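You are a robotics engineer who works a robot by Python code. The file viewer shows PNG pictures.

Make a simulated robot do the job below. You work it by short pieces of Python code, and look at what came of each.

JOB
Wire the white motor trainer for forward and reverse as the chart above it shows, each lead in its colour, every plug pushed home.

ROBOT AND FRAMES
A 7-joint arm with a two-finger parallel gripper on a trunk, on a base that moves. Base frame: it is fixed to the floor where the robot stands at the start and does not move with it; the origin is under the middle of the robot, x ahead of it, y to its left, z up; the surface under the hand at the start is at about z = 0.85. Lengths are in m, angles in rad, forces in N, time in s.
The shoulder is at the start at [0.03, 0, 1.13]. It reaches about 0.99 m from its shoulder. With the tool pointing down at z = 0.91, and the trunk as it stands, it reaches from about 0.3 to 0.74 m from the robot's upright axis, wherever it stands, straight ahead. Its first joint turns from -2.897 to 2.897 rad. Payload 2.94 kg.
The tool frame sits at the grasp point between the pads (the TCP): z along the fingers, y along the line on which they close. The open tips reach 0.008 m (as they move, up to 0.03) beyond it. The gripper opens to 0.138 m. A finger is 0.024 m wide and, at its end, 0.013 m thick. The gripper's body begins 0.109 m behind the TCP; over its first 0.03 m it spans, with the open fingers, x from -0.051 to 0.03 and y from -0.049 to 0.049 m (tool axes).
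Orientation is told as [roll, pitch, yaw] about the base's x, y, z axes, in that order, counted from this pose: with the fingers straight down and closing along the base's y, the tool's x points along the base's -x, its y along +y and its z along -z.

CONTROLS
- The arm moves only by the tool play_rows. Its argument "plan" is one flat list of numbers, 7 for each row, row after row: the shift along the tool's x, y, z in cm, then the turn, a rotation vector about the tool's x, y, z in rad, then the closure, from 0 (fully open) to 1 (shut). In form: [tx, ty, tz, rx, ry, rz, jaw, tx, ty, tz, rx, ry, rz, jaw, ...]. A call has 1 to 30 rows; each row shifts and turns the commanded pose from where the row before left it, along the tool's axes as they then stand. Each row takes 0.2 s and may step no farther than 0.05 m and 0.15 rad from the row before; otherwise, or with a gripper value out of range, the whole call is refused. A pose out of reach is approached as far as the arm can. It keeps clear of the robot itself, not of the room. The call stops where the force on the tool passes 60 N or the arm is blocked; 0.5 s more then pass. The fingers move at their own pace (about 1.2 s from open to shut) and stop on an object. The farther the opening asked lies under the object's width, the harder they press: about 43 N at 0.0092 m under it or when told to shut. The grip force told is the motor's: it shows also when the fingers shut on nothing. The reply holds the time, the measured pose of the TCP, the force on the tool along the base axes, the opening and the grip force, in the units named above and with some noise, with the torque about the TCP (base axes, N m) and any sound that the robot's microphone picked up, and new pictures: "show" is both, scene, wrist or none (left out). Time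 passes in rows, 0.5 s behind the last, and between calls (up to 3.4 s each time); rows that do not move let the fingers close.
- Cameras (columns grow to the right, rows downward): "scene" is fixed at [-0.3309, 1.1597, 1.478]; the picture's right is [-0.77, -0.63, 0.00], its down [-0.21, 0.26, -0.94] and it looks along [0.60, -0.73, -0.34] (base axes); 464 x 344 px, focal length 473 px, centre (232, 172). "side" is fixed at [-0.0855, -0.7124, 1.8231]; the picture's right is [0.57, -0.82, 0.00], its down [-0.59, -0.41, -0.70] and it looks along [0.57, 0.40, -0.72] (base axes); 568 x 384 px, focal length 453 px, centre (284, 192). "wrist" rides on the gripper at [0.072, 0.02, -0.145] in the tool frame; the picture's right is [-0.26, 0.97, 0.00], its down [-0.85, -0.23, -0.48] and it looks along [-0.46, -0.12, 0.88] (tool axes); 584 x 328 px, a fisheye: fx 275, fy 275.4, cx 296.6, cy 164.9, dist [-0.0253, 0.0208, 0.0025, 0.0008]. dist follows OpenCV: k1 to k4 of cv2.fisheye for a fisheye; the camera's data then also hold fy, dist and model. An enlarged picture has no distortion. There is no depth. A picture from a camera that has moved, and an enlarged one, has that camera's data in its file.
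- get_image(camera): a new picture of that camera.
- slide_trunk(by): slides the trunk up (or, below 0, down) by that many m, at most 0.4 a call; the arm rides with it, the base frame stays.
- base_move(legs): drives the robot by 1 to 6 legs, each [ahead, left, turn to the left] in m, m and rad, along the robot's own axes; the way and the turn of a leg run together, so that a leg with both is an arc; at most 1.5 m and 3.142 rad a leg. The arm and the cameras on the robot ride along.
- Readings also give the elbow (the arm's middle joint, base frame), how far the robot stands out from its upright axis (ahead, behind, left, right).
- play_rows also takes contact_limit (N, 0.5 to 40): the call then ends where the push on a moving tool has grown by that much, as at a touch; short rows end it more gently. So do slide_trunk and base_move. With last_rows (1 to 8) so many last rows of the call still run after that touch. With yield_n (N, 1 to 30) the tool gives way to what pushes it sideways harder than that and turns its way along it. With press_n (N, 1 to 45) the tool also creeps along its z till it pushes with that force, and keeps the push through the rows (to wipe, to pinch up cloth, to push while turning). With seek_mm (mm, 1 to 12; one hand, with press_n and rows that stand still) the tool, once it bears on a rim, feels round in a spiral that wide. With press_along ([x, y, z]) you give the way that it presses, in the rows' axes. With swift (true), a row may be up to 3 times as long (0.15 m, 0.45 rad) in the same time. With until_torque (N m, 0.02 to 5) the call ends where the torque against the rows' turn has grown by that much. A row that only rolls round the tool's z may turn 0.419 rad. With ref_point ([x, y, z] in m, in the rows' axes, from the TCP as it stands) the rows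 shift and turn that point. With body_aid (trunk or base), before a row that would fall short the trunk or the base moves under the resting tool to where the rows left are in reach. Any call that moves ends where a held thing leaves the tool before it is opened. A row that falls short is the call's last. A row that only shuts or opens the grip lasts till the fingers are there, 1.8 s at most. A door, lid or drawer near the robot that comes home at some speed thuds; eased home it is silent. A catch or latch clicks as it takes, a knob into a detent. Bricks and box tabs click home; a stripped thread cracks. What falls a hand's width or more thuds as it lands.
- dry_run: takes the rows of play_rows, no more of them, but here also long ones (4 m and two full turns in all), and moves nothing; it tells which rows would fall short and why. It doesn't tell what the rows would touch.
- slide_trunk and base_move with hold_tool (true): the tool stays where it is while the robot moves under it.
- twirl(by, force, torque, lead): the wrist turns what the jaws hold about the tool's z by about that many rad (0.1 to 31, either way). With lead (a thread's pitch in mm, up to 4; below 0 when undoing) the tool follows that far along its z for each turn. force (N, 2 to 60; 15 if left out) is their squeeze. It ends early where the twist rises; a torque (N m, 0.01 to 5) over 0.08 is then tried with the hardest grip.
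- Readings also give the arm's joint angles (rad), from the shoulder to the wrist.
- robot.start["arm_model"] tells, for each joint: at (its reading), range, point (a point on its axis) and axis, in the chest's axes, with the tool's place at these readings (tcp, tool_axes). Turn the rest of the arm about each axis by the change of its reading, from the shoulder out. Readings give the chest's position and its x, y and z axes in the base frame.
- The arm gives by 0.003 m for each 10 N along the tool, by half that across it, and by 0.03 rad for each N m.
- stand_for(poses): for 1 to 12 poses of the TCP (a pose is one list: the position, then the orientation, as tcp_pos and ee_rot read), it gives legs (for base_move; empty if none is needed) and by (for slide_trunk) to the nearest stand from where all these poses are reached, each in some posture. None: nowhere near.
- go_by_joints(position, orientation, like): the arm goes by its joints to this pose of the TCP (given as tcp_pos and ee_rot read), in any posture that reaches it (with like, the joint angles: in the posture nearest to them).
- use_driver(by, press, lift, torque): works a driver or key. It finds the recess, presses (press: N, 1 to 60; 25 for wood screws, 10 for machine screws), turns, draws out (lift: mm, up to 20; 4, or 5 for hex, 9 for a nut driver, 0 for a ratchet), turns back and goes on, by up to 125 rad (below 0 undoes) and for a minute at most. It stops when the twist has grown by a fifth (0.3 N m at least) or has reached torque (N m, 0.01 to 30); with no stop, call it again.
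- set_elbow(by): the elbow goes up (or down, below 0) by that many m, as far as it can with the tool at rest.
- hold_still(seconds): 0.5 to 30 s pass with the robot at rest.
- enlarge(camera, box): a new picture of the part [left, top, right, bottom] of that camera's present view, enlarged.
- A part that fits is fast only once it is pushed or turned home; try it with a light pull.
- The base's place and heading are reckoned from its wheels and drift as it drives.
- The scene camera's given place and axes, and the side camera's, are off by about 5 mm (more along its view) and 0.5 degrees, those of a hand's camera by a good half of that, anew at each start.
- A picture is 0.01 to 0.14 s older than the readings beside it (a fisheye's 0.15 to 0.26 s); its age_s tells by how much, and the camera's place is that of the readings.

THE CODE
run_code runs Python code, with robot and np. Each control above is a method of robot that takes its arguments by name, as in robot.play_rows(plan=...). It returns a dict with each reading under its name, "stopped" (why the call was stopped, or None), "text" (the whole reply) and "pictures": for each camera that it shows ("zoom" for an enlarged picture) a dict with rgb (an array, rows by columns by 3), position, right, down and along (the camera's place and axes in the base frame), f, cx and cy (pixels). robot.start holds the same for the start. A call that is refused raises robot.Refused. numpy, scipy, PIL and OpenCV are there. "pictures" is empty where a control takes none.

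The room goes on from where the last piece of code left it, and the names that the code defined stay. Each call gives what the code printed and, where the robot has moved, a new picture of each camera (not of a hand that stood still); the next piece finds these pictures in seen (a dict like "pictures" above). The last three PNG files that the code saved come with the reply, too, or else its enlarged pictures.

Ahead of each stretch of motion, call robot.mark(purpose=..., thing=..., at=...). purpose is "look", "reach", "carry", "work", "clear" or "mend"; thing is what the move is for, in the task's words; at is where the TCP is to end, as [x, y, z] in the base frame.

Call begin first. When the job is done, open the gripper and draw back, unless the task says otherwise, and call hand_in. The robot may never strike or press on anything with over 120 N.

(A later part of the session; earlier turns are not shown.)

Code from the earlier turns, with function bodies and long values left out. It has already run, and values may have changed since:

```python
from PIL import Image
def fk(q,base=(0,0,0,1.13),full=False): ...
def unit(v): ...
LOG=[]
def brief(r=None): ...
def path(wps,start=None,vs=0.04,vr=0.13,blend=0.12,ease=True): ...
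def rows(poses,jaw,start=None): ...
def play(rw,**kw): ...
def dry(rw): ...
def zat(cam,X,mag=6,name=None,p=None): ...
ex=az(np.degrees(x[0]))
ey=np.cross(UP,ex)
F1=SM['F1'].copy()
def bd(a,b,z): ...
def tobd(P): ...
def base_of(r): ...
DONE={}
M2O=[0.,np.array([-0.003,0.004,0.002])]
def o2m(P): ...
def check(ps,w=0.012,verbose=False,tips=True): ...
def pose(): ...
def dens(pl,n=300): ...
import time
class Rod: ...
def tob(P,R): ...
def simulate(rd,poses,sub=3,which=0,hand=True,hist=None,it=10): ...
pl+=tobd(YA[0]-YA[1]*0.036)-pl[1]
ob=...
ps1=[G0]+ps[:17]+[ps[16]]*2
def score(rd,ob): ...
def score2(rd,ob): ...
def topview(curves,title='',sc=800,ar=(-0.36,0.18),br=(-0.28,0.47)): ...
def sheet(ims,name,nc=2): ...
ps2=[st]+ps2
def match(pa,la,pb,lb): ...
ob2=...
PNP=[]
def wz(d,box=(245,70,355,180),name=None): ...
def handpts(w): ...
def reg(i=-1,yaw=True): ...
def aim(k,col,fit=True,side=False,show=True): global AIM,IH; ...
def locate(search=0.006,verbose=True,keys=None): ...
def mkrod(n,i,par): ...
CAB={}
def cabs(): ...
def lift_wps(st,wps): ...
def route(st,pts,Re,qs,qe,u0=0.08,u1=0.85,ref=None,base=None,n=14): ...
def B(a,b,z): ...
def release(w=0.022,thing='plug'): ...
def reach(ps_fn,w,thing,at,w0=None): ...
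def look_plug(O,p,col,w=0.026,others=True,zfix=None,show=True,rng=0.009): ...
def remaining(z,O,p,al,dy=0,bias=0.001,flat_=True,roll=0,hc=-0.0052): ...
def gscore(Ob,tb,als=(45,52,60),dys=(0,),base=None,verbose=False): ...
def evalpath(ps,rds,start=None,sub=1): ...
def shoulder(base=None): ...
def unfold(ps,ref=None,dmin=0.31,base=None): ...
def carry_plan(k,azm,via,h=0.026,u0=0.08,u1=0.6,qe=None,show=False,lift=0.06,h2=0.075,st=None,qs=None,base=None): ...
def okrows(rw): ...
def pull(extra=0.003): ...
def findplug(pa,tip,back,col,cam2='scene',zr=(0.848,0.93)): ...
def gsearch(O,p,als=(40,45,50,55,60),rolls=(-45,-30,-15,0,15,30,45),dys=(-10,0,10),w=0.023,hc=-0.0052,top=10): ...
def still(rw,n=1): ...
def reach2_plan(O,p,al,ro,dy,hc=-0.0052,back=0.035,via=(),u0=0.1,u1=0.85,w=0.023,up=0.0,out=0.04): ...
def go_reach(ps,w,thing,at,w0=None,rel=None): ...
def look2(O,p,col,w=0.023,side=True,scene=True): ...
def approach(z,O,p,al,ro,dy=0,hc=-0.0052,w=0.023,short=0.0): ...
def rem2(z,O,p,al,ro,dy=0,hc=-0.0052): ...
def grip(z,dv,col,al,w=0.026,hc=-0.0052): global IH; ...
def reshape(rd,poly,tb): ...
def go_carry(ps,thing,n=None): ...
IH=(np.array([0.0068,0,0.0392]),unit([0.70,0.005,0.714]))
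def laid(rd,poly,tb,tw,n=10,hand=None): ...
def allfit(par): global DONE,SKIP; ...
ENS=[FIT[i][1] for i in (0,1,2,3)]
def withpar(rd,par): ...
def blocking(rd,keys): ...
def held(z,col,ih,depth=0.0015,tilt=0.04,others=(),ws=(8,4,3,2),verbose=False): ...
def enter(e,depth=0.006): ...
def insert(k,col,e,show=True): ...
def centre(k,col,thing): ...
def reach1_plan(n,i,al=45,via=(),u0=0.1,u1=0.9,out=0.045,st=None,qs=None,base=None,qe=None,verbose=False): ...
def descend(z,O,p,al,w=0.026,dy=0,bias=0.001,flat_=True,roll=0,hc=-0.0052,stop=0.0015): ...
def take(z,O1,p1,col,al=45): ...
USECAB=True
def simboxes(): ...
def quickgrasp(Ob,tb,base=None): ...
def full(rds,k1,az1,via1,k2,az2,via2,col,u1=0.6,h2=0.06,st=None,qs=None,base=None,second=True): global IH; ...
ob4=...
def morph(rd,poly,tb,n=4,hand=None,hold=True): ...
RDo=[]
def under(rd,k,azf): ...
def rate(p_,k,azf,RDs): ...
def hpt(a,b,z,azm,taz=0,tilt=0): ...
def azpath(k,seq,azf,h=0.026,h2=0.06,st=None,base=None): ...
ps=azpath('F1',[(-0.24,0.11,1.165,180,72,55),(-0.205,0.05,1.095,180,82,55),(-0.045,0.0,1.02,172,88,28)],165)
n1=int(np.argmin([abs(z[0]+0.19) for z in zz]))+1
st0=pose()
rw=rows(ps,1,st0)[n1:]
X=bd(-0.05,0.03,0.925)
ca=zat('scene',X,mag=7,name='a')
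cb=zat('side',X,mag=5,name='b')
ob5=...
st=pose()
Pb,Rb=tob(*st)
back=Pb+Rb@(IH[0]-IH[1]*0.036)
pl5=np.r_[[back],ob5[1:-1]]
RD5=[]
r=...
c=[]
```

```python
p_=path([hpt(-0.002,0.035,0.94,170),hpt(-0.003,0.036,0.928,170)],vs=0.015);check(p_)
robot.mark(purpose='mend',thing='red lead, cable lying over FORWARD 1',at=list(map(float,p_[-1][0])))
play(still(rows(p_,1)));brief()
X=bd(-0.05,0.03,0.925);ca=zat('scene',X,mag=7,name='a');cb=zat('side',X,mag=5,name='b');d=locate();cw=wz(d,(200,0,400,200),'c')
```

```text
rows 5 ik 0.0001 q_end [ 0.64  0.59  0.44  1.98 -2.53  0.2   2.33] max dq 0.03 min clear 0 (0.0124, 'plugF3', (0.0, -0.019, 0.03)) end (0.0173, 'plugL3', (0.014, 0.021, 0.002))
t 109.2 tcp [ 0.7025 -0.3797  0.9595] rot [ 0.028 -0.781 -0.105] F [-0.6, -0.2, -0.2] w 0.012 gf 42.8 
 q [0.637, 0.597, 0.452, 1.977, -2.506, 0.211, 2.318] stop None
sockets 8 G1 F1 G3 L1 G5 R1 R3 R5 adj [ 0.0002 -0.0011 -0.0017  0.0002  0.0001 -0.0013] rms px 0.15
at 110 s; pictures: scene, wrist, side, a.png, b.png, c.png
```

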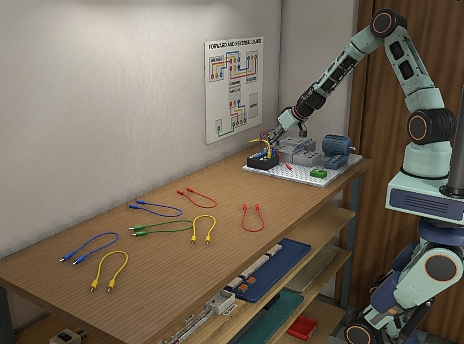

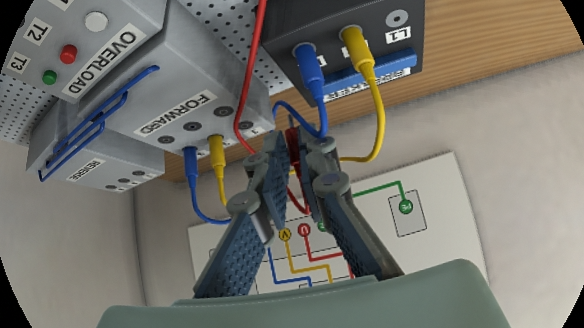

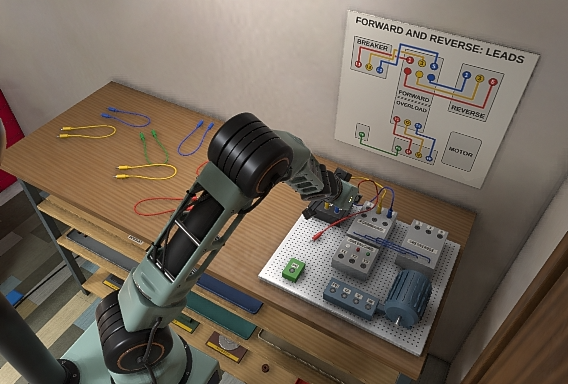

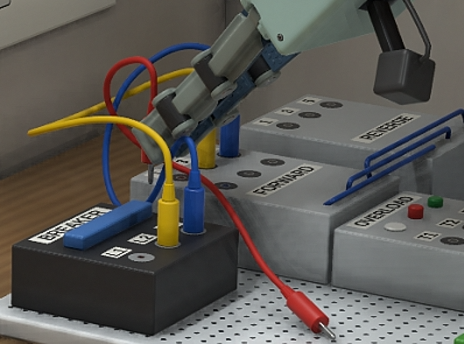

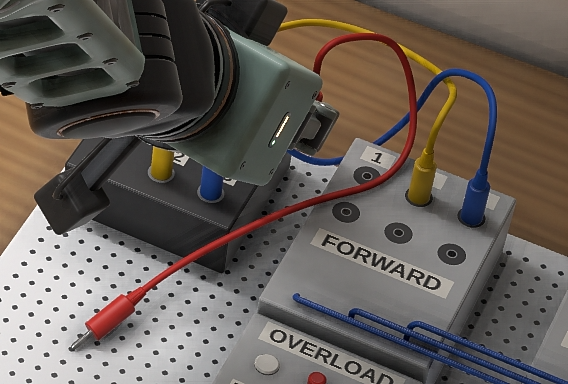

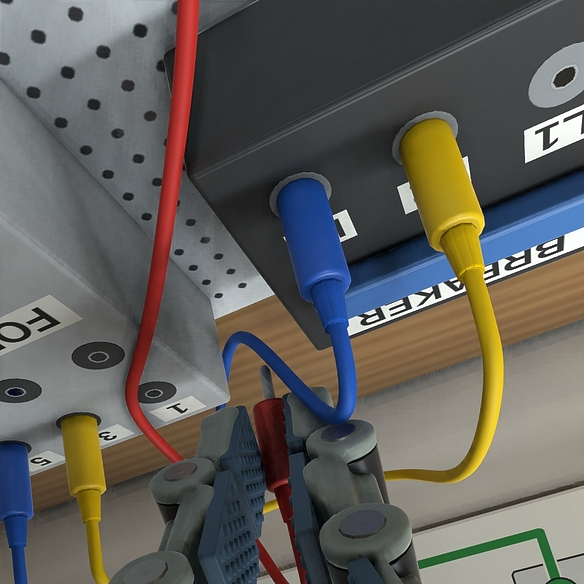

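```python
ob6=match(cb,[(318,70),(325,50),(345,39),(375,36),(400,50),(412,85),(413,125),(405,155),(385,177),(355,189),(320,199),(270,217),(220,242),(175,268),(145,290),(70,350)],ca,[(154,95),(153,70),(140,59),(120,63),(107,82),(110,108),(130,133),(160,152),(190,170),(212,187),(232,215),(252,248),(272,275),(287,288),(334,340)]);print(ob6.round(3))
lg=[l for l in LOG if abs(l['clock']-97.0)<0.05][0];Gr=fk(np.array(lg['joint angles']),base_of(lg))
IHn=IH;M2s=[M2O[0],M2O[1].copy()];M2O[1]=np.array([-0.0007,0.0027,0.0015]);IH=(np.array([0.0058,0.0002,0.04]),unit([0.7057,0.013,0.7084]))
pA=carry_plan('F1',183,[(-0.26,0.19,1.15),(-0.245,0.115,1.12),(-0.2,0.085,1.06),(-0.06,0.015,1.01)],u1=0.6,h2=0.06,st=Gr,qs=np.array(lg['joint angles']));print(len(pA),pA[18][0],st0[0]);IH=IHn;M2O[1]=M2s[1]
HR=[([Gr]+pA[:19]+[pA[18]]*4,ob4),([st0]+ps[:11]+[ps[10]]*4+ps[11:]+[ps[-1]]*4,ob5),([st]+p_+[p_[-1]]*4,ob6)]
def redfit(par):
    rd=mkrod('rA',1,par);rd.dt=0.2;o=[]
    for pp,obs_ in HR: simulate(rd,pp,sub=1,it=9);o.append(score2(rd,obs_))
    return o,rd
def yelfit(par):
    global DONE,USECAB
    Ds=DONE;DONE={};USECAB=False;rd=Rod(pl,par=par);rd.dt=0.2;simulate(rd,ps1+[ps1[-1]]*2,sub=1,it=9);s1=score2(rd,ob);simulate(rd,ps2+[ps2[-1]]*4,sub=1,it=9);DONE=Ds;USECAB=True;return [s1,score2(rd,ob2)]
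F2=[];t=time.time();rng=np.random.default_rng(3)
def rndpar(): return dict(Lg=rng.uniform(0.04,0.085),mp=rng.uniform(0.05,0.4),gj=rng.uniform(0.3,2.0),f=rng.choice([0,0.5,1.0,1.0]),mu=rng.uniform(0.4,1.2),my=rng.choice([0,0.001,0.002,0.004,0.008]),tau=rng.choice([0,0.3,1.0,2.5]),k0=30)
while time.time()-t<85:
    par=rndpar();o,rd=redfit(par);F2.append((o+yelfit(par),par))
def showfit(n=10):
    F2.sort(key=lambda x:np.dot(x[0],[1,1,1,0.5,1]))
    for s,par in F2[:n]: print(np.round(s,3),{k:round(float(v),4) for k,v in par.items() if k!='k0'})
showfit();print(len(F2))
```

```text
[[-0.     0.037  0.97 ]
 [ 0.003  0.036  0.982]
 [ 0.015  0.03   0.983]
 [ 0.033  0.019  0.975]
 [ 0.048  0.008  0.958]
 [ 0.048 -0.003  0.936]
 [ 0.034 -0.011  0.921]
 [ 0.018 -0.014  0.913]
 [ 0.001 -0.009  0.909]
 [-0.014  0.002  0.908]
 [-0.03   0.015  0.908]
 [-0.051  0.035  0.903]
 [-0.073  0.053  0.894]
 [-0.095  0.069  0.886]
 [-0.112  0.078  0.88 ]
 [-0.155  0.1    0.862]]
29 [ 0.4552 -0.3218  1.1576] [ 0.4571 -0.3235  1.1587]
[0.049 0.027 0.036 0.077 0.022] {'Lg': 0.0616, 'mp': 0.1012, 'gj': 1.4873, 'f': 0.5, 'mu': 0.6336, 'my': 0.004, 'tau': 2.5}
[0.048 0.04  0.046 0.064 0.024] {'Lg': 0.0662, 'mp': 0.0865, 'gj': 1.0521, 'f': 1.0, 'mu': 0.9653, 'my': 0.001, 'tau': 2.5}
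[0.035 0.046 0.053 0.075 0.018] {'Lg': 0.0692, 'mp': 0.2937, 'gj': 0.7976, 'f': 0.5, 'mu': 0.4012, 'my': 0.0, 'tau': 2.5}
[0.043 0.049 0.055 0.073 0.018] {'Lg': 0.0616, 'mp': 0.1059, 'gj': 1.5488, 'f': 0.5, 'mu': 0.4909, 'my': 0.002, 'tau': 0.3}
[0.025 0.059 0.063 0.043 0.036] {'Lg': 0.0718, 'mp': 0.0682, 'gj': 1.4558, 'f': 1.0, 'mu': 0.8718, 'my': 0.001, 'tau': 0.0}
[0.073 0.035 0.041 0.085 0.016] {'Lg': 0.0554, 'mp': 0.1416, 'gj': 1.2716, 'f': 0.5, 'mu': 0.6543, 'my': 0.002, 'tau': 1.0}
[0.046 0.039 0.044 0.099 0.03 ] {'Lg': 0.0633, 'mp': 0.2007, 'gj': 1.2976, 'f': 0.0, 'mu': 1.165, 'my': 0.004, 'tau': 2.5}
[0.06  0.036 0.041 0.098 0.026] {'Lg': 0.0524, 'mp': 0.2466, 'gj': 0.9794, 'f': 0.0, 'mu': 0.5573, 'my': 0.004, 'tau': 2.5}
[0.052 0.041 0.048 0.08  0.035] {'Lg': 0.0779, 'mp': 0.3104, 'gj': 1.6824, 'f': 1.0, 'mu': 0.603, 'my': 0.008, 'tau': 1.0}
[0.022 0.067 0.071 0.051 0.034] {'Lg': 0.0809, 'mp': 0.1875, 'gj': 0.893, 'f': 1.0, 'mu': 0.7846, 'my': 0.001, 'tau': 0.0}
34
at 110 s; pictures: none, as the robot has not moved
```

```python
p_=path([hpt(-0.012,0.04,1.0,173),hpt(-0.015,0.052,1.075,175)],vs=0.035);check(p_)
robot.mark(purpose='mend',thing='red lead, cable lying over FORWARD 1',at=list(map(float,hpt(-0.003,0.045,0.955,175)[0])))
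play(rows(p_,1));brief()
X=bd(-0.04,0.04,0.97);ca=zat('scene',X,mag=4.5,name='a');cb=zat('side',X,mag=3.5,name='b')
```

```text
rows 6 ik 0.0001 q_end [ 0.29  0.26  0.    1.91 -2.54 -0.25  2.43] max dq 0.13 min clear 0 (0.0285, 'plugL3', (0.012, 0.019, 0.011)) end (0.1421, 'plugL3', (0.012, 0.006, 0.03))
t 111.4 tcp [ 0.6884 -0.3749  1.1059] rot [ 0.017 -0.771 -0.004] F [-0.4, 0.1, 0.6] w 0.012 gf 43.0 
 q [0.244, 0.262, -0.061, 1.908, -2.498, -0.258, 2.395] stop None
at 111 s; pictures: scene, wrist, side, a.png, b.png
```

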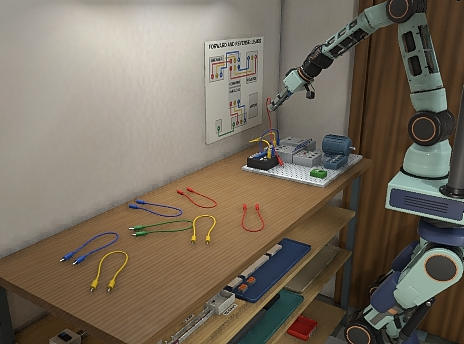

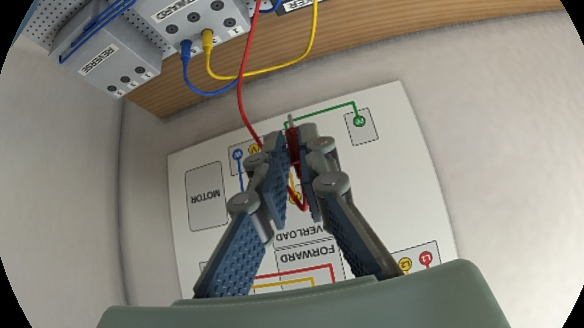

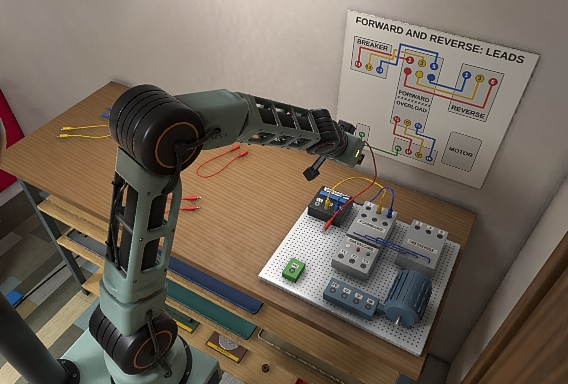

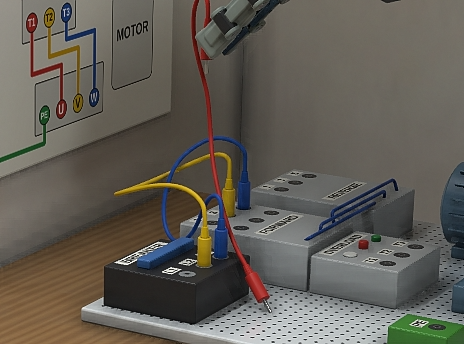

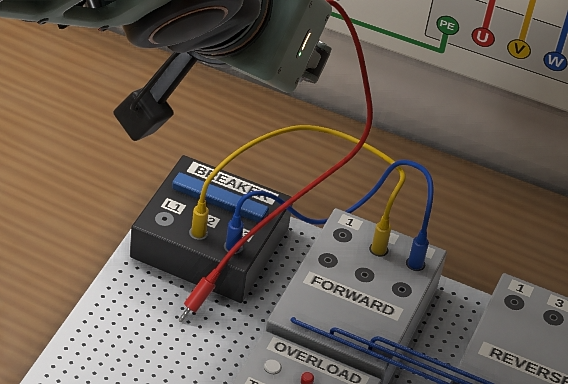

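```python
ob7=match(cb,[(335,5),(352,25),(364,65),(370,105),(367,135),(352,157),(325,177),(295,200),(265,225),(240,248),(216,272),(181,320)],ca,[(207,25),(205,3),(196,3),(194,25),(198,55),(206,90),(211,130),(215,170),(222,205),(233,240),(248,268),(270,313)]);print(ob7.round(3))
st7=pose();Pb,Rb=tob(*st7);print(Pb+Rb@IH[0])
```

```text
[[ 0.003  0.038  1.118]
 [ 0.011  0.026  1.101]
 [ 0.014  0.013  1.067]
 [ 0.011  0.002  1.035]
 [ 0.008 -0.001  1.008]
 [ 0.001  0.005  0.989]
 [-0.01   0.019  0.97 ]
 [-0.025  0.035  0.95 ]
 [-0.041  0.05   0.929]
 [-0.057  0.062  0.912]
 [-0.076  0.073  0.896]
 [-0.106  0.085  0.863]]
[-0.016   0.0497  1.0733]
at 111 s; pictures: none, as the robot has not moved
```

```python
back=Pb+Rb@(IH[0]-IH[1]*0.036);pl7=np.r_[[back],[back+[0.005,-0.003,0.015]],ob7[:-1]]
PS=[ENS[1],F2[0][1],F2[1][1],F2[4][1]];RD7=[]
for par in PS:
    rd=redfit(par)[1];simulate(rd,[HR[-1][0][-1]]+p_+[st7]*2,sub=1,it=9);rd=morph(rd,pl7,unit(ob7[-1]-ob7[-2]),n=6);RD7.append(rd);print(score(rd,ob7).round(4))
c=[]
for azf,seq in ((184,[(-0.02,0.06,1.04,215,90,25),(-0.015,0.045,0.985,215,90,25),(-0.005,0.015,0.97,195,90,12)]),
 (184,[(-0.02,0.06,1.05,235),(-0.015,0.04,0.985,235),(-0.005,0.012,0.965,200)]),
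 (184,[(-0.025,0.06,1.05,195,90,45),(-0.015,0.04,0.98,195,90,45),(-0.005,0.01,0.96,188,90,20)]),
 (184,[(-0.03,0.085,1.05,190),(-0.03,0.085,0.995,190),(-0.005,0.02,0.975,188)])):
    q_=azpath('F1',seq,azf,h=0.024,h2=0.04);check(q_);o=rate(q_,'F1',azf,RD7);c.append((q_,o,topview(cabs()+[(x[1].nodes(),'r',2) for x in o],str(len(c)))));print([(round(x[0],4),round(under(x[1],'F1',azf),4)) for x in o])
sheet([x[2] for x in c],'a')
```

```text
0.0174
0.0097
0.0156
0.0223
rows 14 ik 0.0001 q_end [ 0.96  0.71  0.65  1.86 -2.13 -0.03  1.52] max dq 0.12 min clear 13 (0.0041, 'plugF3', (0.0, -0.019, 0.025)) end (0.0041, 'plugF3', (0.0, -0.019, 0.025))
[(-0.0464, 0.0104), (-0.0391, 0.0034), (-0.0402, 0.0055), (-0.0018, 0.0)]
rows 18 ik 0.0001 q_end [ 0.9   0.68  0.57  1.86 -1.78 -0.08  1.2 ] max dq 0.23 min clear 17 (0.0041, 'plugF3', (0.0, -0.019, 0.025)) end (0.0041, 'plugF3', (0.0, -0.019, 0.025))
[(-0.0624, 0.0025), (-0.0511, 0.003), (-0.0414, 0.0046), (-0.0036, 0.0)]
rows 16 ik 0.0001 q_end [ 0.98  0.72  0.69  1.86 -2.86 -0.02  2.24] max dq 0.3 min clear 15 (0.0041, 'plugF3', (0.0, -0.019, 0.025)) end (0.0041, 'plugF3', (0.0, -0.019, 0.025))
[(-0.0493, 0.0123), (-0.0489, 0.0058), (-0.0455, 0.0094), (0.0043, 0.0302)]
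rows 7 ik 0.0001 q_end [ 0.92  0.69  0.59  1.86 -1.83 -0.06  1.25] max dq 0.29 min clear 6 (0.0041, 'plugF3', (0.0, -0.019, 0.025)) end (0.0041, 'plugF3', (0.0, -0.019, 0.025))
[(-0.0387, 0.0016), (-0.0307, 0.0024), (-0.022, 0.0037), (-0.0221, 0.0017)]
at 111 s; pictures: a.png
```

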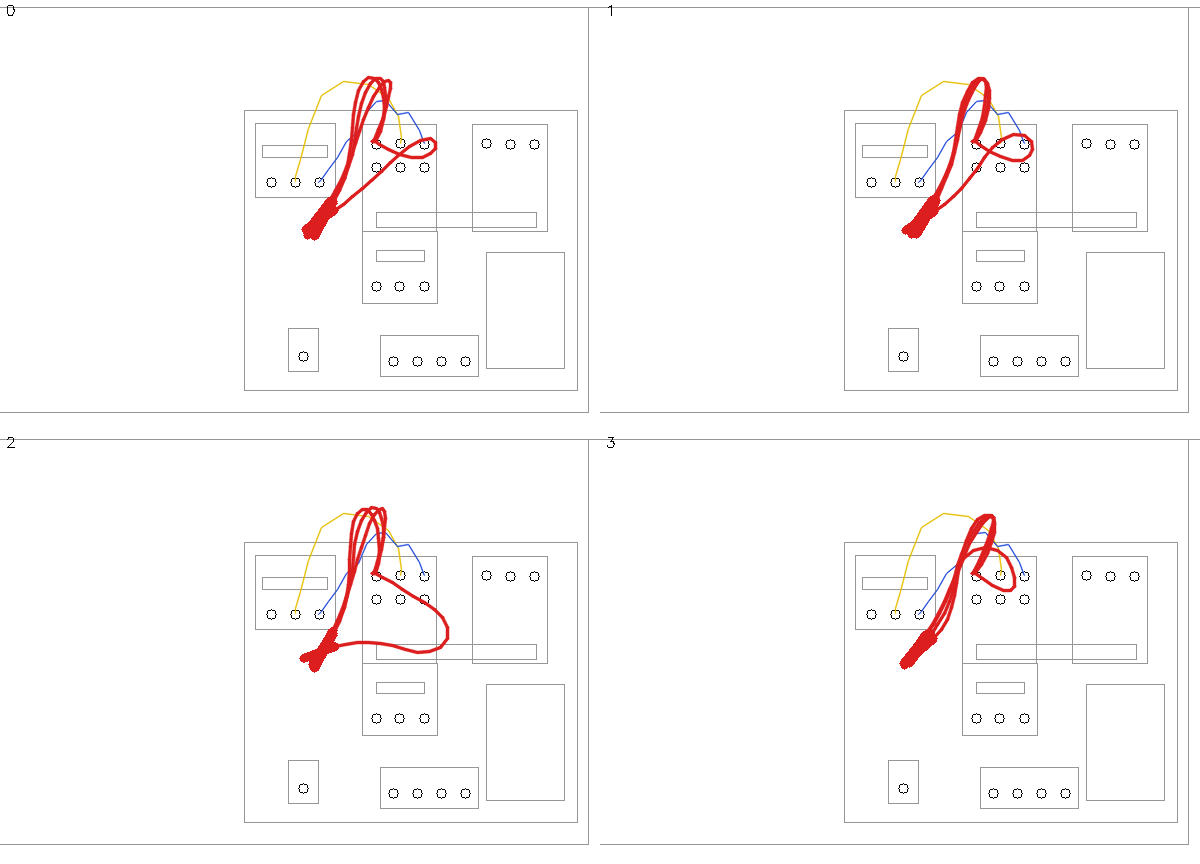

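```python
def cabclear(P,R,w=0.012):
    H=handpts(w);X=o2m(P+H[:,:3]@R.T);Bq=np.c_[(X-F1)@ex,(X-F1)@ey,X[:,2]];best=(9,'')
    for n,(c,_) in CAB.items():
        d=np.linalg.norm(Bq[:,None]-dens(c,60),axis=2).min(1)-H[:,3]-0.002
        if d.min()<best[0]: best=(round(float(d.min()),3),n,tuple(H[d.argmin(),:3].round(3).tolist()))
    return best
def ccheck(ps,w=0.012): c=[cabclear(P,R,w) for P,R in ps];i=int(np.argmin([x[0] for x in c]));print('  cables',i,c[i],'end',c[-1])
c=[]
for azf,seq in ((184,[(-0.08,0.08,1.17,180,80,10),(-0.23,0.1,1.16,185,80,20),(-0.22,0.08,1.08,190,80,30),(-0.1,0.065,1.0,195,90,35),(-0.015,0.05,0.98,195,90,35),(-0.003,0.015,0.96,190,90,15)]),
 (184,[(-0.08,0.09,1.17,185,80,0),(-0.23,0.13,1.16,200,80,0),(-0.22,0.12,1.08,210,80,0),(-0.1,0.09,1.0,215,90,10),(-0.015,0.055,0.98,215,90,20),(-0.003,0.015,0.96,195,90,10)]),
 (184,[(-0.08,0.08,1.17,190,70,15),(-0.23,0.1,1.16,205,70,30),(-0.22,0.08,1.08,210,70,35),(-0.1,0.055,1.0,215,80,35),(-0.015,0.04,0.98,210,90,35),(-0.003,0.012,0.96,195,90,15)]),
 (184,[(-0.08,0.08,1.17,190,70,15),(-0.24,0.12,1.16,205,70,20),(-0.24,0.11,1.06,210,70,25),(-0.12,0.07,0.99,215,80,25),(-0.02,0.045,0.975,210,90,25),(-0.003,0.012,0.955,195,90,12)])):
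    q_=azpath('F1',seq,azf,h=0.024,h2=0.04);check(q_);ccheck(q_);o=rate(q_,'F1',azf,RD7);c.append((q_,o,topview(cabs()+[(x[1].nodes(),'r',2) for x in o],str(len(c)))));print([(round(x[0],4),round(under(x[1],'F1',azf),4)) for x in o])
sheet([x[2] for x in c],'a')
```

```text
rows 20 ik 0.2252 q_end [ 2.86 -0.3   2.57  2.06 -2.86  0.21  3.  ] max dq 0.83 min clear 19 (0.0041, 'plugF3', (0.0, -0.019, 0.025)) end (0.0041, 'plugF3', (0.0, -0.019, 0.025))
  cables 19 (0.01, 'y1', (0.0, -0.019, 0.03)) end (0.01, 'y1', (0.0, -0.019, 0.03))
[(0.015, 0.0297), (0.015, 0.0272), (0.015, 0.0279), (0.0077, 0.0319)]
rows 21 ik 0.0 q_end [ 0.3   0.61 -0.21  1.86 -1.44 -0.45  1.14] max dq 0.24 min clear 20 (0.0041, 'plugF3', (0.0, -0.019, 0.025)) end (0.0041, 'plugF3', (0.0, -0.019, 0.025))
  cables 20 (0.01, 'y1', (0.0, -0.019, 0.03)) end (0.01, 'y1', (0.0, -0.019, 0.03))
[(0.015, 0.0286), (0.015, 0.0268), (0.015, 0.027), (0.004, 0.0318)]
rows 21 ik 0.0515 q_end [ 2.86 -0.9   2.13  1.86 -1.22 -0.93  1.32] max dq 0.59 min clear 20 (0.0041, 'plugF3', (0.0, -0.019, 0.025)) end (0.0041, 'plugF3', (0.0, -0.019, 0.025))
  cables 20 (0.01, 'y1', (0.0, -0.019, 0.03)) end (0.01, 'y1', (0.0, -0.019, 0.03))
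[(0.0063, 0.0301), (0.015, 0.0279), (0.015, 0.0286), (-0.0602, 0.0)]
rows 21 ik 0.0345 q_end [ 0.81  0.65  0.45  1.86 -1.65 -0.14  1.12] max dq 0.25 min clear 20 (0.0041, 'plugF3', (0.0, -0.019, 0.025)) end (0.0041, 'plugF3', (0.0, -0.019, 0.025))
  cables 20 (0.01, 'y1', (0.0, -0.019, 0.03)) end (0.01, 'y1', (0.0, -0.019, 0.03))
[(0.0084, 0.0297), (0.015, 0.027), (0.015, 0.028), (-0.0011, 0.0319)]
at 111 s; pictures: a.png
```

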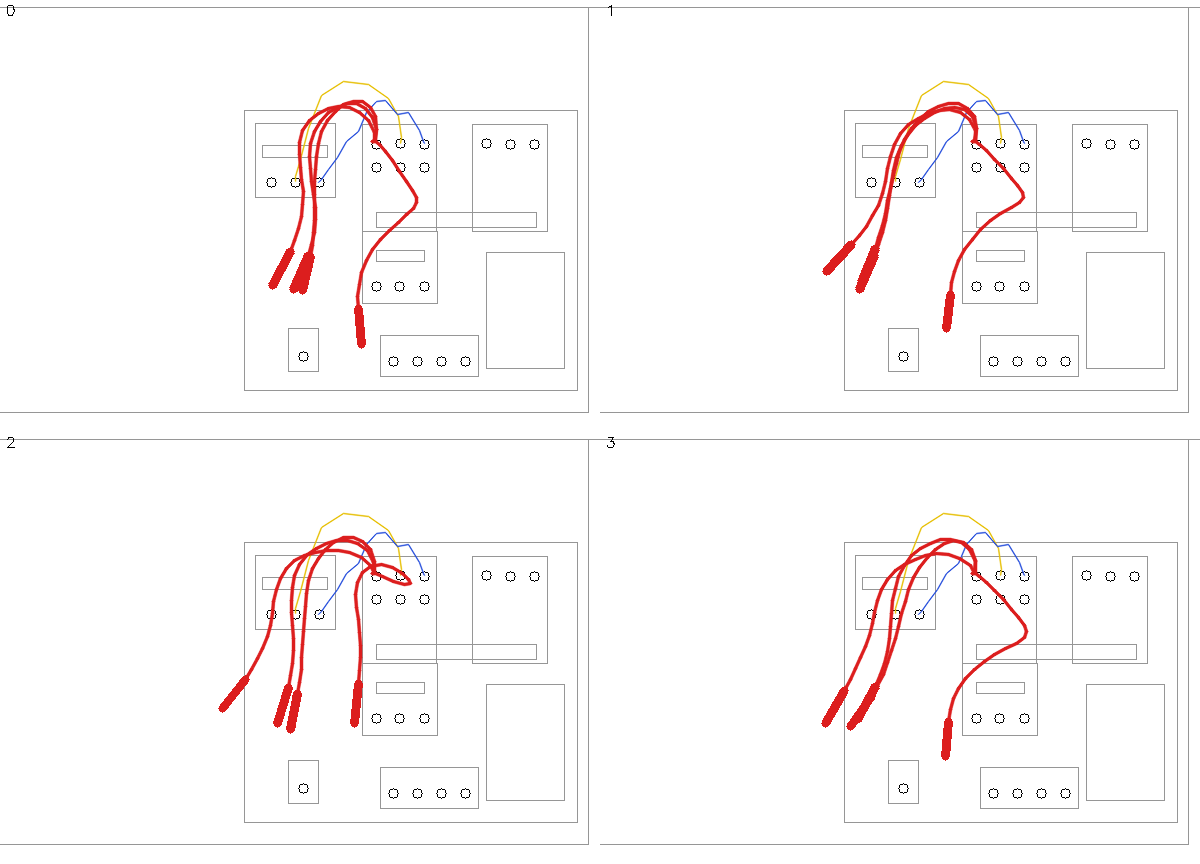

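```python
ps=c[1][0];st0=pose();rw=rows(ps,1);zz=np.array([tobd(o2m(P+R@IH[0])) for P,R in ps]);print(zz.round(3));r=dry(rw)
n1=int(np.argmin(np.linalg.norm(zz-[-0.2,0.115,1.065],axis=1)))+1
def two(X,m1=3.5,m2=3):
    global ca,cb
    ca=zat('scene',X,mag=m1,name='a');cb=zat('side',X,mag=m2,name='b')
if 'every row' in r['text']:
    robot.mark(purpose='mend',thing='red lead, laying its free end out again',at=list(map(float,ps[-1][0])))
    play(rw[:n1]);brief();two(bd(-0.15,0.1,0.98))
```

```text
[[-0.026  0.056  1.089]
 [-0.046  0.069  1.119]
 [-0.068  0.082  1.149]
 [-0.098  0.094  1.166]
 [-0.135  0.105  1.166]
 [-0.173  0.115  1.164]
 [-0.209  0.124  1.157]
 [-0.225  0.126  1.129]
 [-0.218  0.121  1.093]
 [-0.195  0.114  1.064]
 [-0.164  0.106  1.043]
 [-0.133  0.098  1.022]
 [-0.1    0.089  1.003]
 [-0.065  0.076  0.992]
 [-0.031  0.06   0.983]
 [-0.012  0.043  0.974]
 [-0.008  0.03   0.968]
 [-0.004  0.018  0.961]
 [-0.002  0.009  0.954]
 [-0.     0.002  0.943]
 [ 0.     0.     0.93 ]]
every row is in reach
t 114.6 tcp [ 0.5086 -0.3395  1.1001] rot [-0.026 -0.754  0.663] F [0.0, -0.6, 0.3] w 0.012 gf 42.8 
 q [-0.421, -0.023, -1.0, 2.264, -2.136, -0.777, 1.314] stop None
at 115 s; pictures: scene, wrist, side, a.png, b.png
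```

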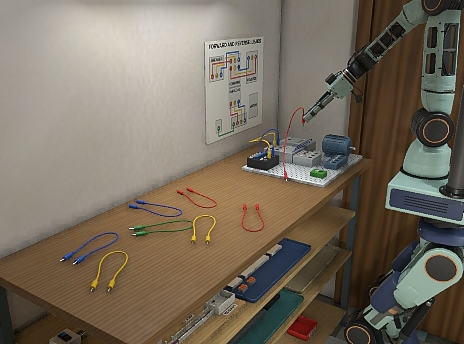

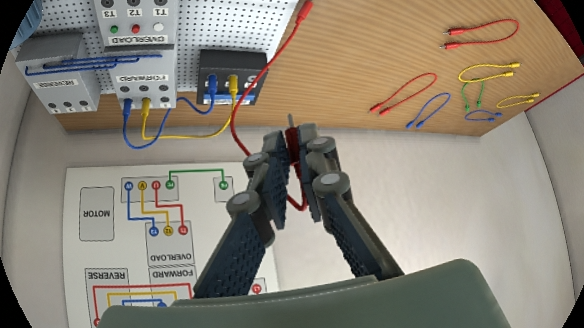

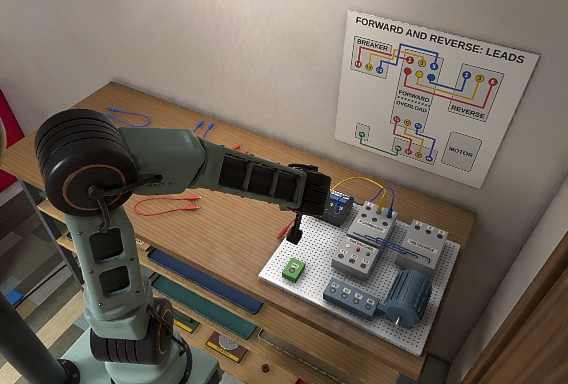

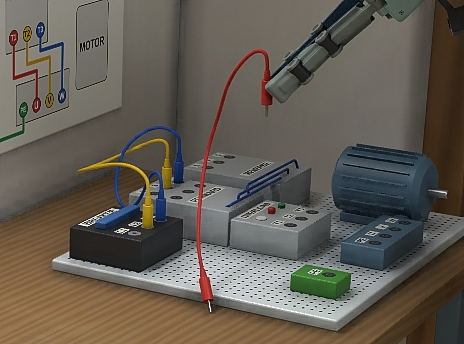

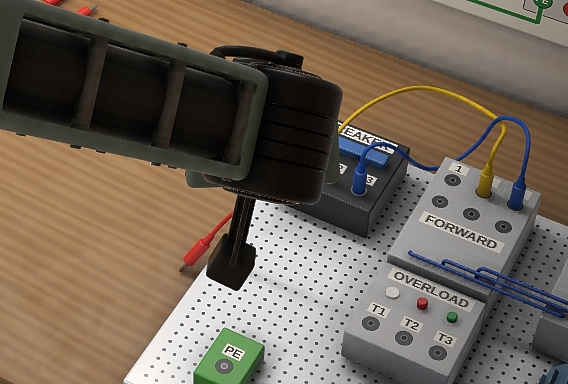

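```python
robot.mark(purpose='carry',thing='red lead, first plug to FORWARD 1',at=list(map(float,ps[-1][0])))
play(rw[n1:17]);brief();two(bd(-0.07,0.07,0.93),5,4)
```

```text
t 116.8 tcp [ 0.7022 -0.3947  1.0019] rot [-0.259 -0.659  0.671] F [-0.6, -0.4, -0.1] w 0.012 gf 43.2 
 q [-0.206, 0.667, -0.82, 1.824, -1.602, -0.761, 1.138] stop None
at 117 s; pictures: scene, wrist, side, a.png, b.png
```

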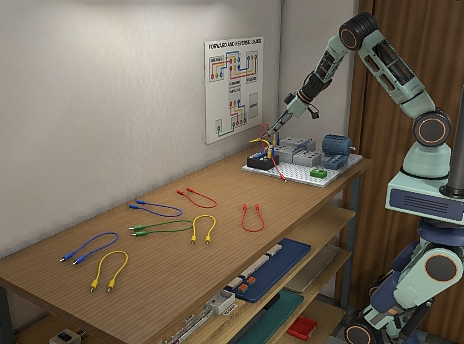

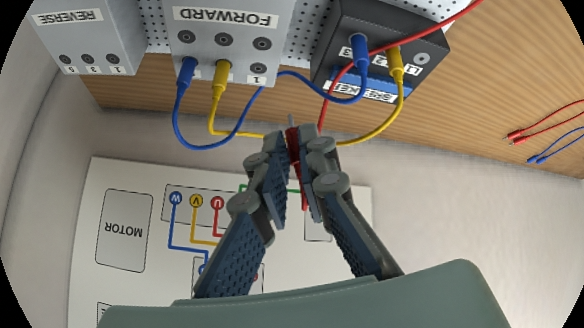

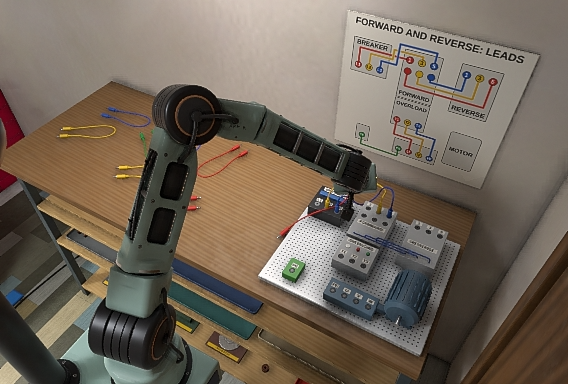

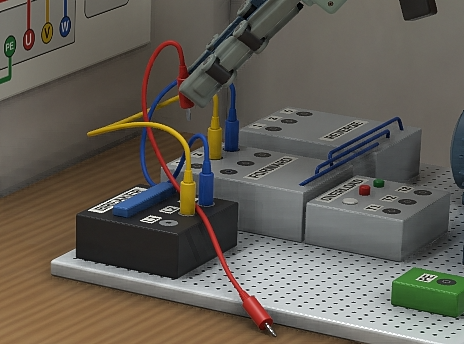

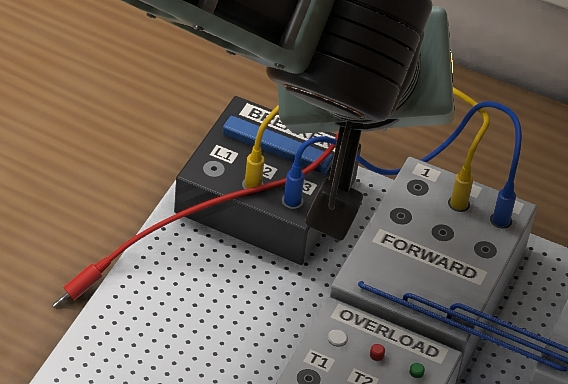

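```python
play(still(rw[17:]));brief();e=aim('F1','r');zat('side',bd(-0.07,0.07,0.93),mag=4,name='c');
```

```text
t 118.3 tcp [ 0.711  -0.4253  0.9627] rot [ 0.012 -0.78   0.164] F [-0.6, 0.0, 0.1] w 0.012 gf 42.7 
 q [-0.119, 0.749, -0.756, 1.861, -1.312, -0.742, 1.239] stop None
sockets 8 G1 F1 G3 G5 R1 L1 R3 R5 adj [-0.0006  0.     -0.0025  0.0002 -0.0013 -0.0023] rms px 0.18
plug [ 0.7351 -0.423   0.9284] [ 0.0016  0.0138 -0.9999] n [122, 18] med 0.12 {}
IH (array([0.0054, 0.0002, 0.0409]), array([0.6987, 0.0056, 0.7153])) tip-socket mm [ 1.1 -0.5  8.8] axis [ 0.003  0.014 -1.   ]
at 118 s; pictures: scene, wrist, side, a.png, b.png, c.png
```

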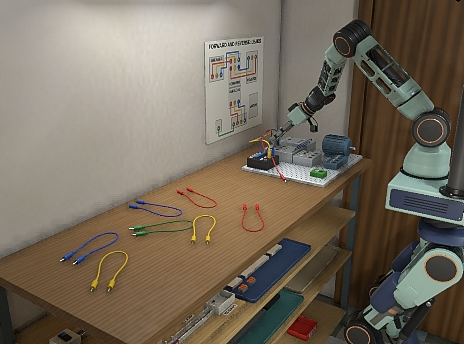

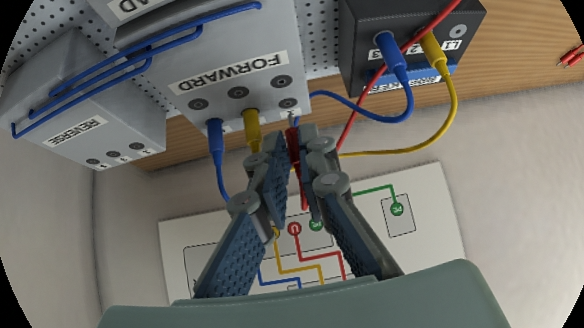

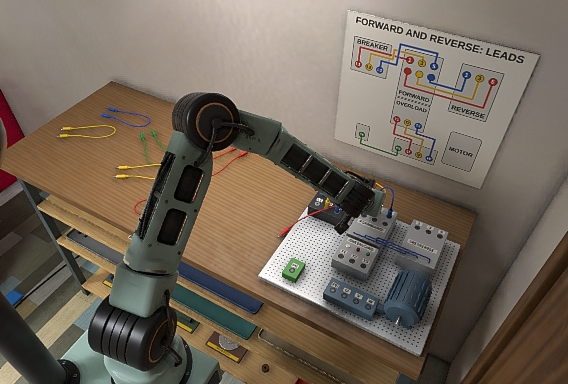

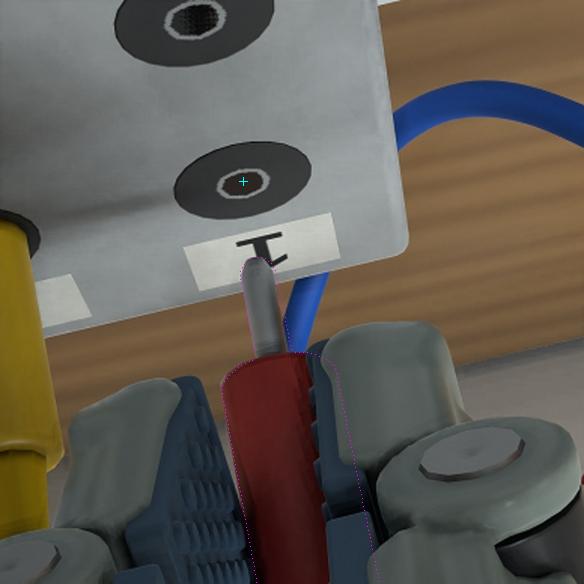

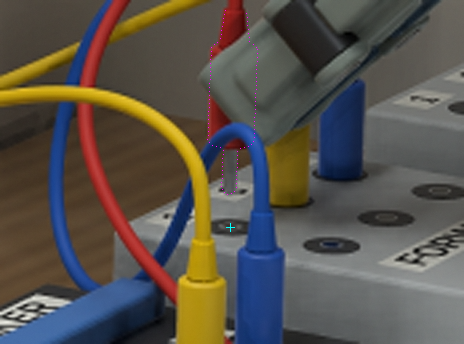

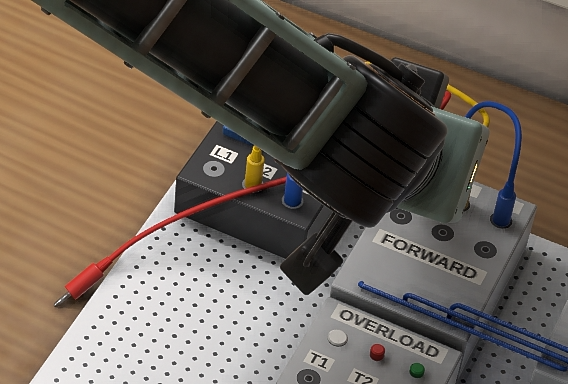

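```python
import inspect
e=centre('F1','r','red lead, first plug into FORWARD 1')
```

```text
t 118.9 tcp [ 0.7084 -0.4256  0.9573] rot [ 0.007 -0.772  0.168] F [0.9, -0.1, -1.0] w 0.012 gf 43.1 
 q [-0.122, 0.754, -0.752, 1.866, -1.304, -0.735, 1.23] stop None
sockets 8 G1 F1 G3 G5 L1 R1 R3 R5 adj [ 0.001  -0.0012 -0.0006  0.0008 -0.0002 -0.0001] rms px 0.16
plug [ 0.7336 -0.4218  0.9227] [-0.005   0.0152 -0.9999] n [115, 19] med 0.06 {}
IH (array([0.0056, 0.0003, 0.0403]), array([0.6975, 0.0118, 0.7165])) tip-socket mm [-0.4  0.9  3.1] axis [-0.004  0.016 -1.   ]
at 119 s; pictures: scene, wrist, side, a.png, b.png
```

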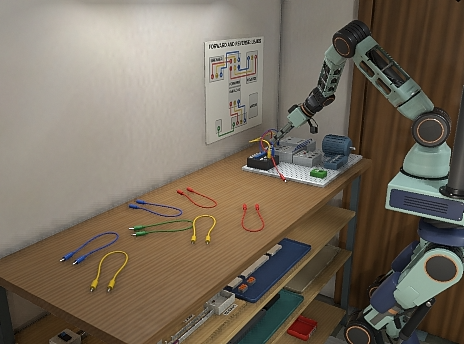

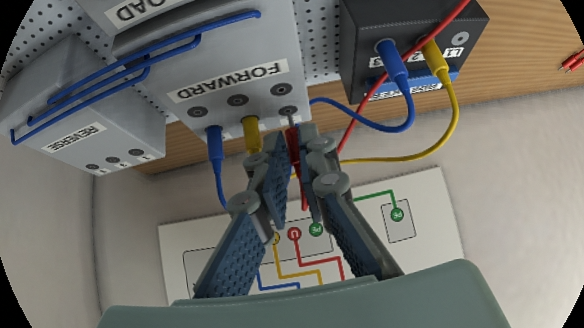

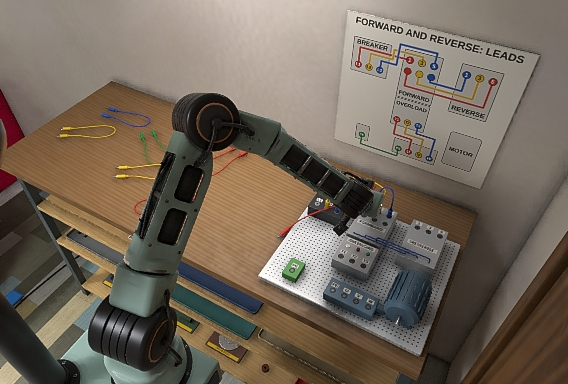

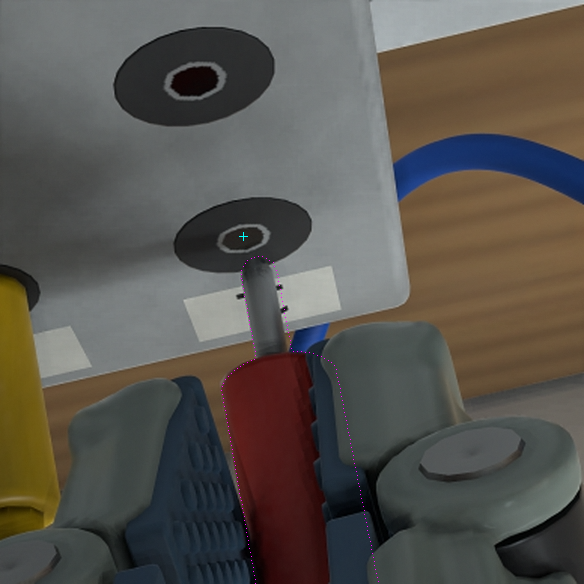

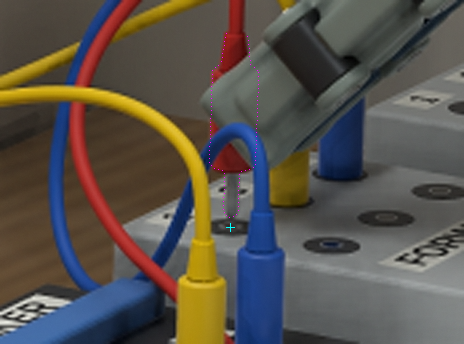

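```python
ok=insert('F1','r',e)
```

```text
t 120.2 tcp [ 0.7089 -0.4248  0.9499] rot [ 0.006 -0.773  0.168] F [-0.1, 1.2, 3.0] w 0.012 gf 43.3 
 q [-0.112, 0.771, -0.742, 1.862, -1.281, -0.742, 1.208] stop None
sockets 8 G1 F1 G3 G5 L1 R1 R3 R5 adj [-0.0004 -0.0011 -0.0016  0.0004  0.0023  0.0009] rms px 0.15
IH (array([0.0056, 0.0003, 0.0403]), array([0.6975, 0.0118, 0.7165])) tip-socket mm [-0.4  0.1 -3.2] axis [-0.002  0.017 -1.   ]
t 122.0 tcp [ 0.7079 -0.4245  0.9395] rot [-0.003 -0.791  0.172] F [-2.2, -1.1, 15.7] w 0.012 gf 42.6 
 q [-0.105, 0.794, -0.728, 1.874, -1.208, -0.749, 1.138] stop None
['heard: snap']
pull 0.0101 [0.96, 0.39, 1.12] []
sockets 7 G1 G3 G5 L1 R1 R3 R5 adj [ 0.0006 -0.0013 -0.0016  0.0008  0.0009 -0.0016] rms px 0.2
IH (array([0.0056, 0.0003, 0.0403]), array([0.6975, 0.0118, 0.7165])) tip-socket mm [ -0.7   0.2 -13.7] axis [ 0.    0.01 -1.  ]
HOME
at 123 s; pictures: scene, wrist, side, a.png, b.png
```

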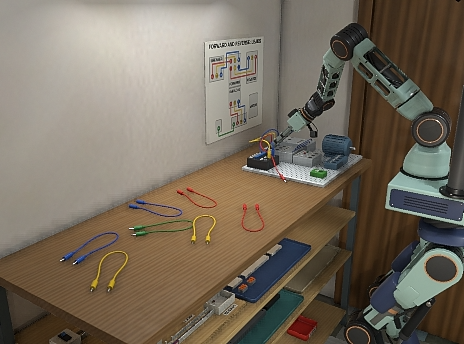

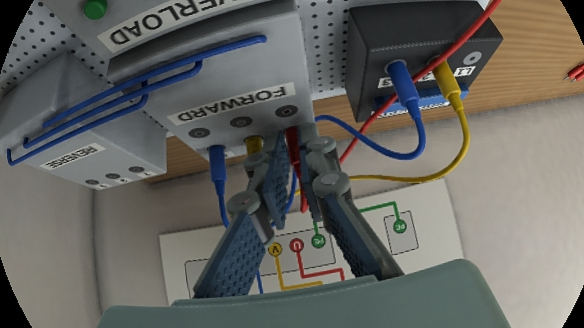

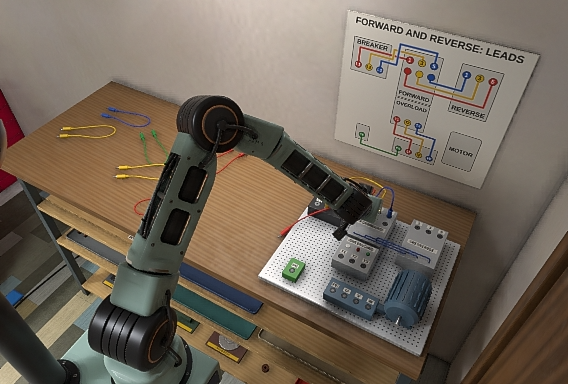

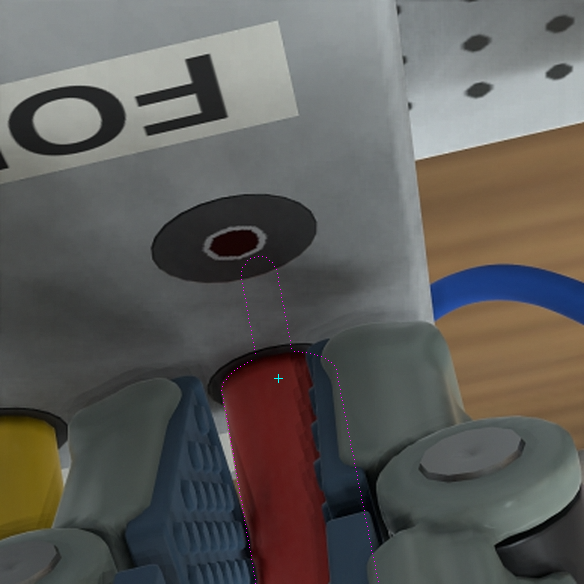

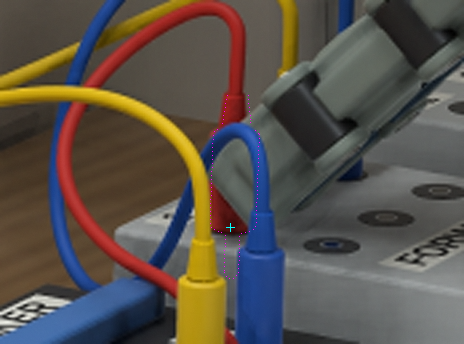

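```python
two(bd(-0.17,0.17,0.87),8,6)
```

```text
at 123 s; pictures: a.png, b.png
```

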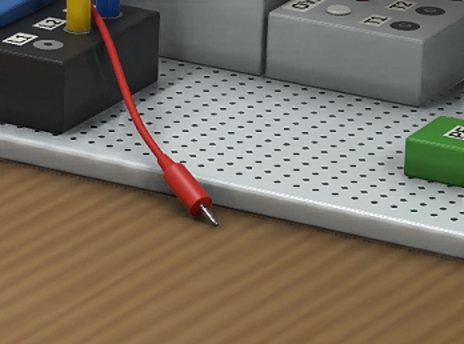

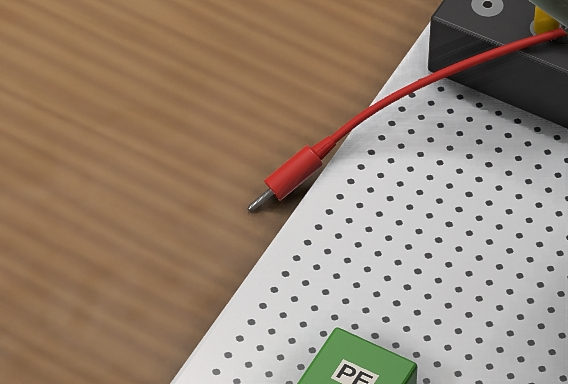

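```python
Of,pf=findplug(cb,(249,211),(334,140),'r')
res=gsearch(Of,pf)
zat('scene',bd(-0.03,0.07,0.93),mag=6,name='c')
```

```text
plug [ 0.5566 -0.2572  0.8539] [-0.8556  0.335  -0.3946] n [79, 37] med 0.24 {}
bd [-0.1609  0.1814  0.8539] az 153.2 el -23.2
(0.0085, 40, 15, -10, (0.0303, 'plugL2', (-0.051, 0.0, -0.109)), (-0.0004, 'board'), 0.637)
(0.0082, 60, 15, 0, (0.0649, 'brk', (-0.014, 0.012, -0.025)), (-0.0006, 'board'), 0.563)
(0.008, 55, 15, 0, (0.0609, 'brk', (-0.014, 0.012, -0.029)), (-0.001, 'board'), 0.583)
(0.0076, 50, 15, 0, (0.0565, 'brk', (-0.014, 0.012, -0.038)), (-0.0015, 'board'), 0.603)
(0.0075, 45, 15, -10, (0.0418, 'plugL2', (-0.051, 0.0, -0.109)), (-0.0012, 'board'), 0.621)
(0.0072, 40, 15, 0, (0.0342, 'plugL2', (-0.051, -0.025, -0.109)), (-0.0016, 'board'), 0.64)
(0.0068, 45, 15, 0, (0.0458, 'plugL2', (-0.051, -0.025, -0.109)), (-0.0021, 'board'), 0.622)
(0.0062, 60, 15, -10, (0.0594, 'brk', (-0.014, 0.031, -0.025)), (-0.0006, 'board'), 0.57)
(0.0062, 60, 15, 10, (0.069, 'brk', (-0.014, 0.012, -0.02)), (-0.0006, 'board'), 0.555)
(0.0061, 55, 15, -10, (0.0555, 'brk', (-0.014, 0.033, -0.029)), (-0.001, 'board'), 0.587)
at 123 s; pictures: a.png, b.png, c.png
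```

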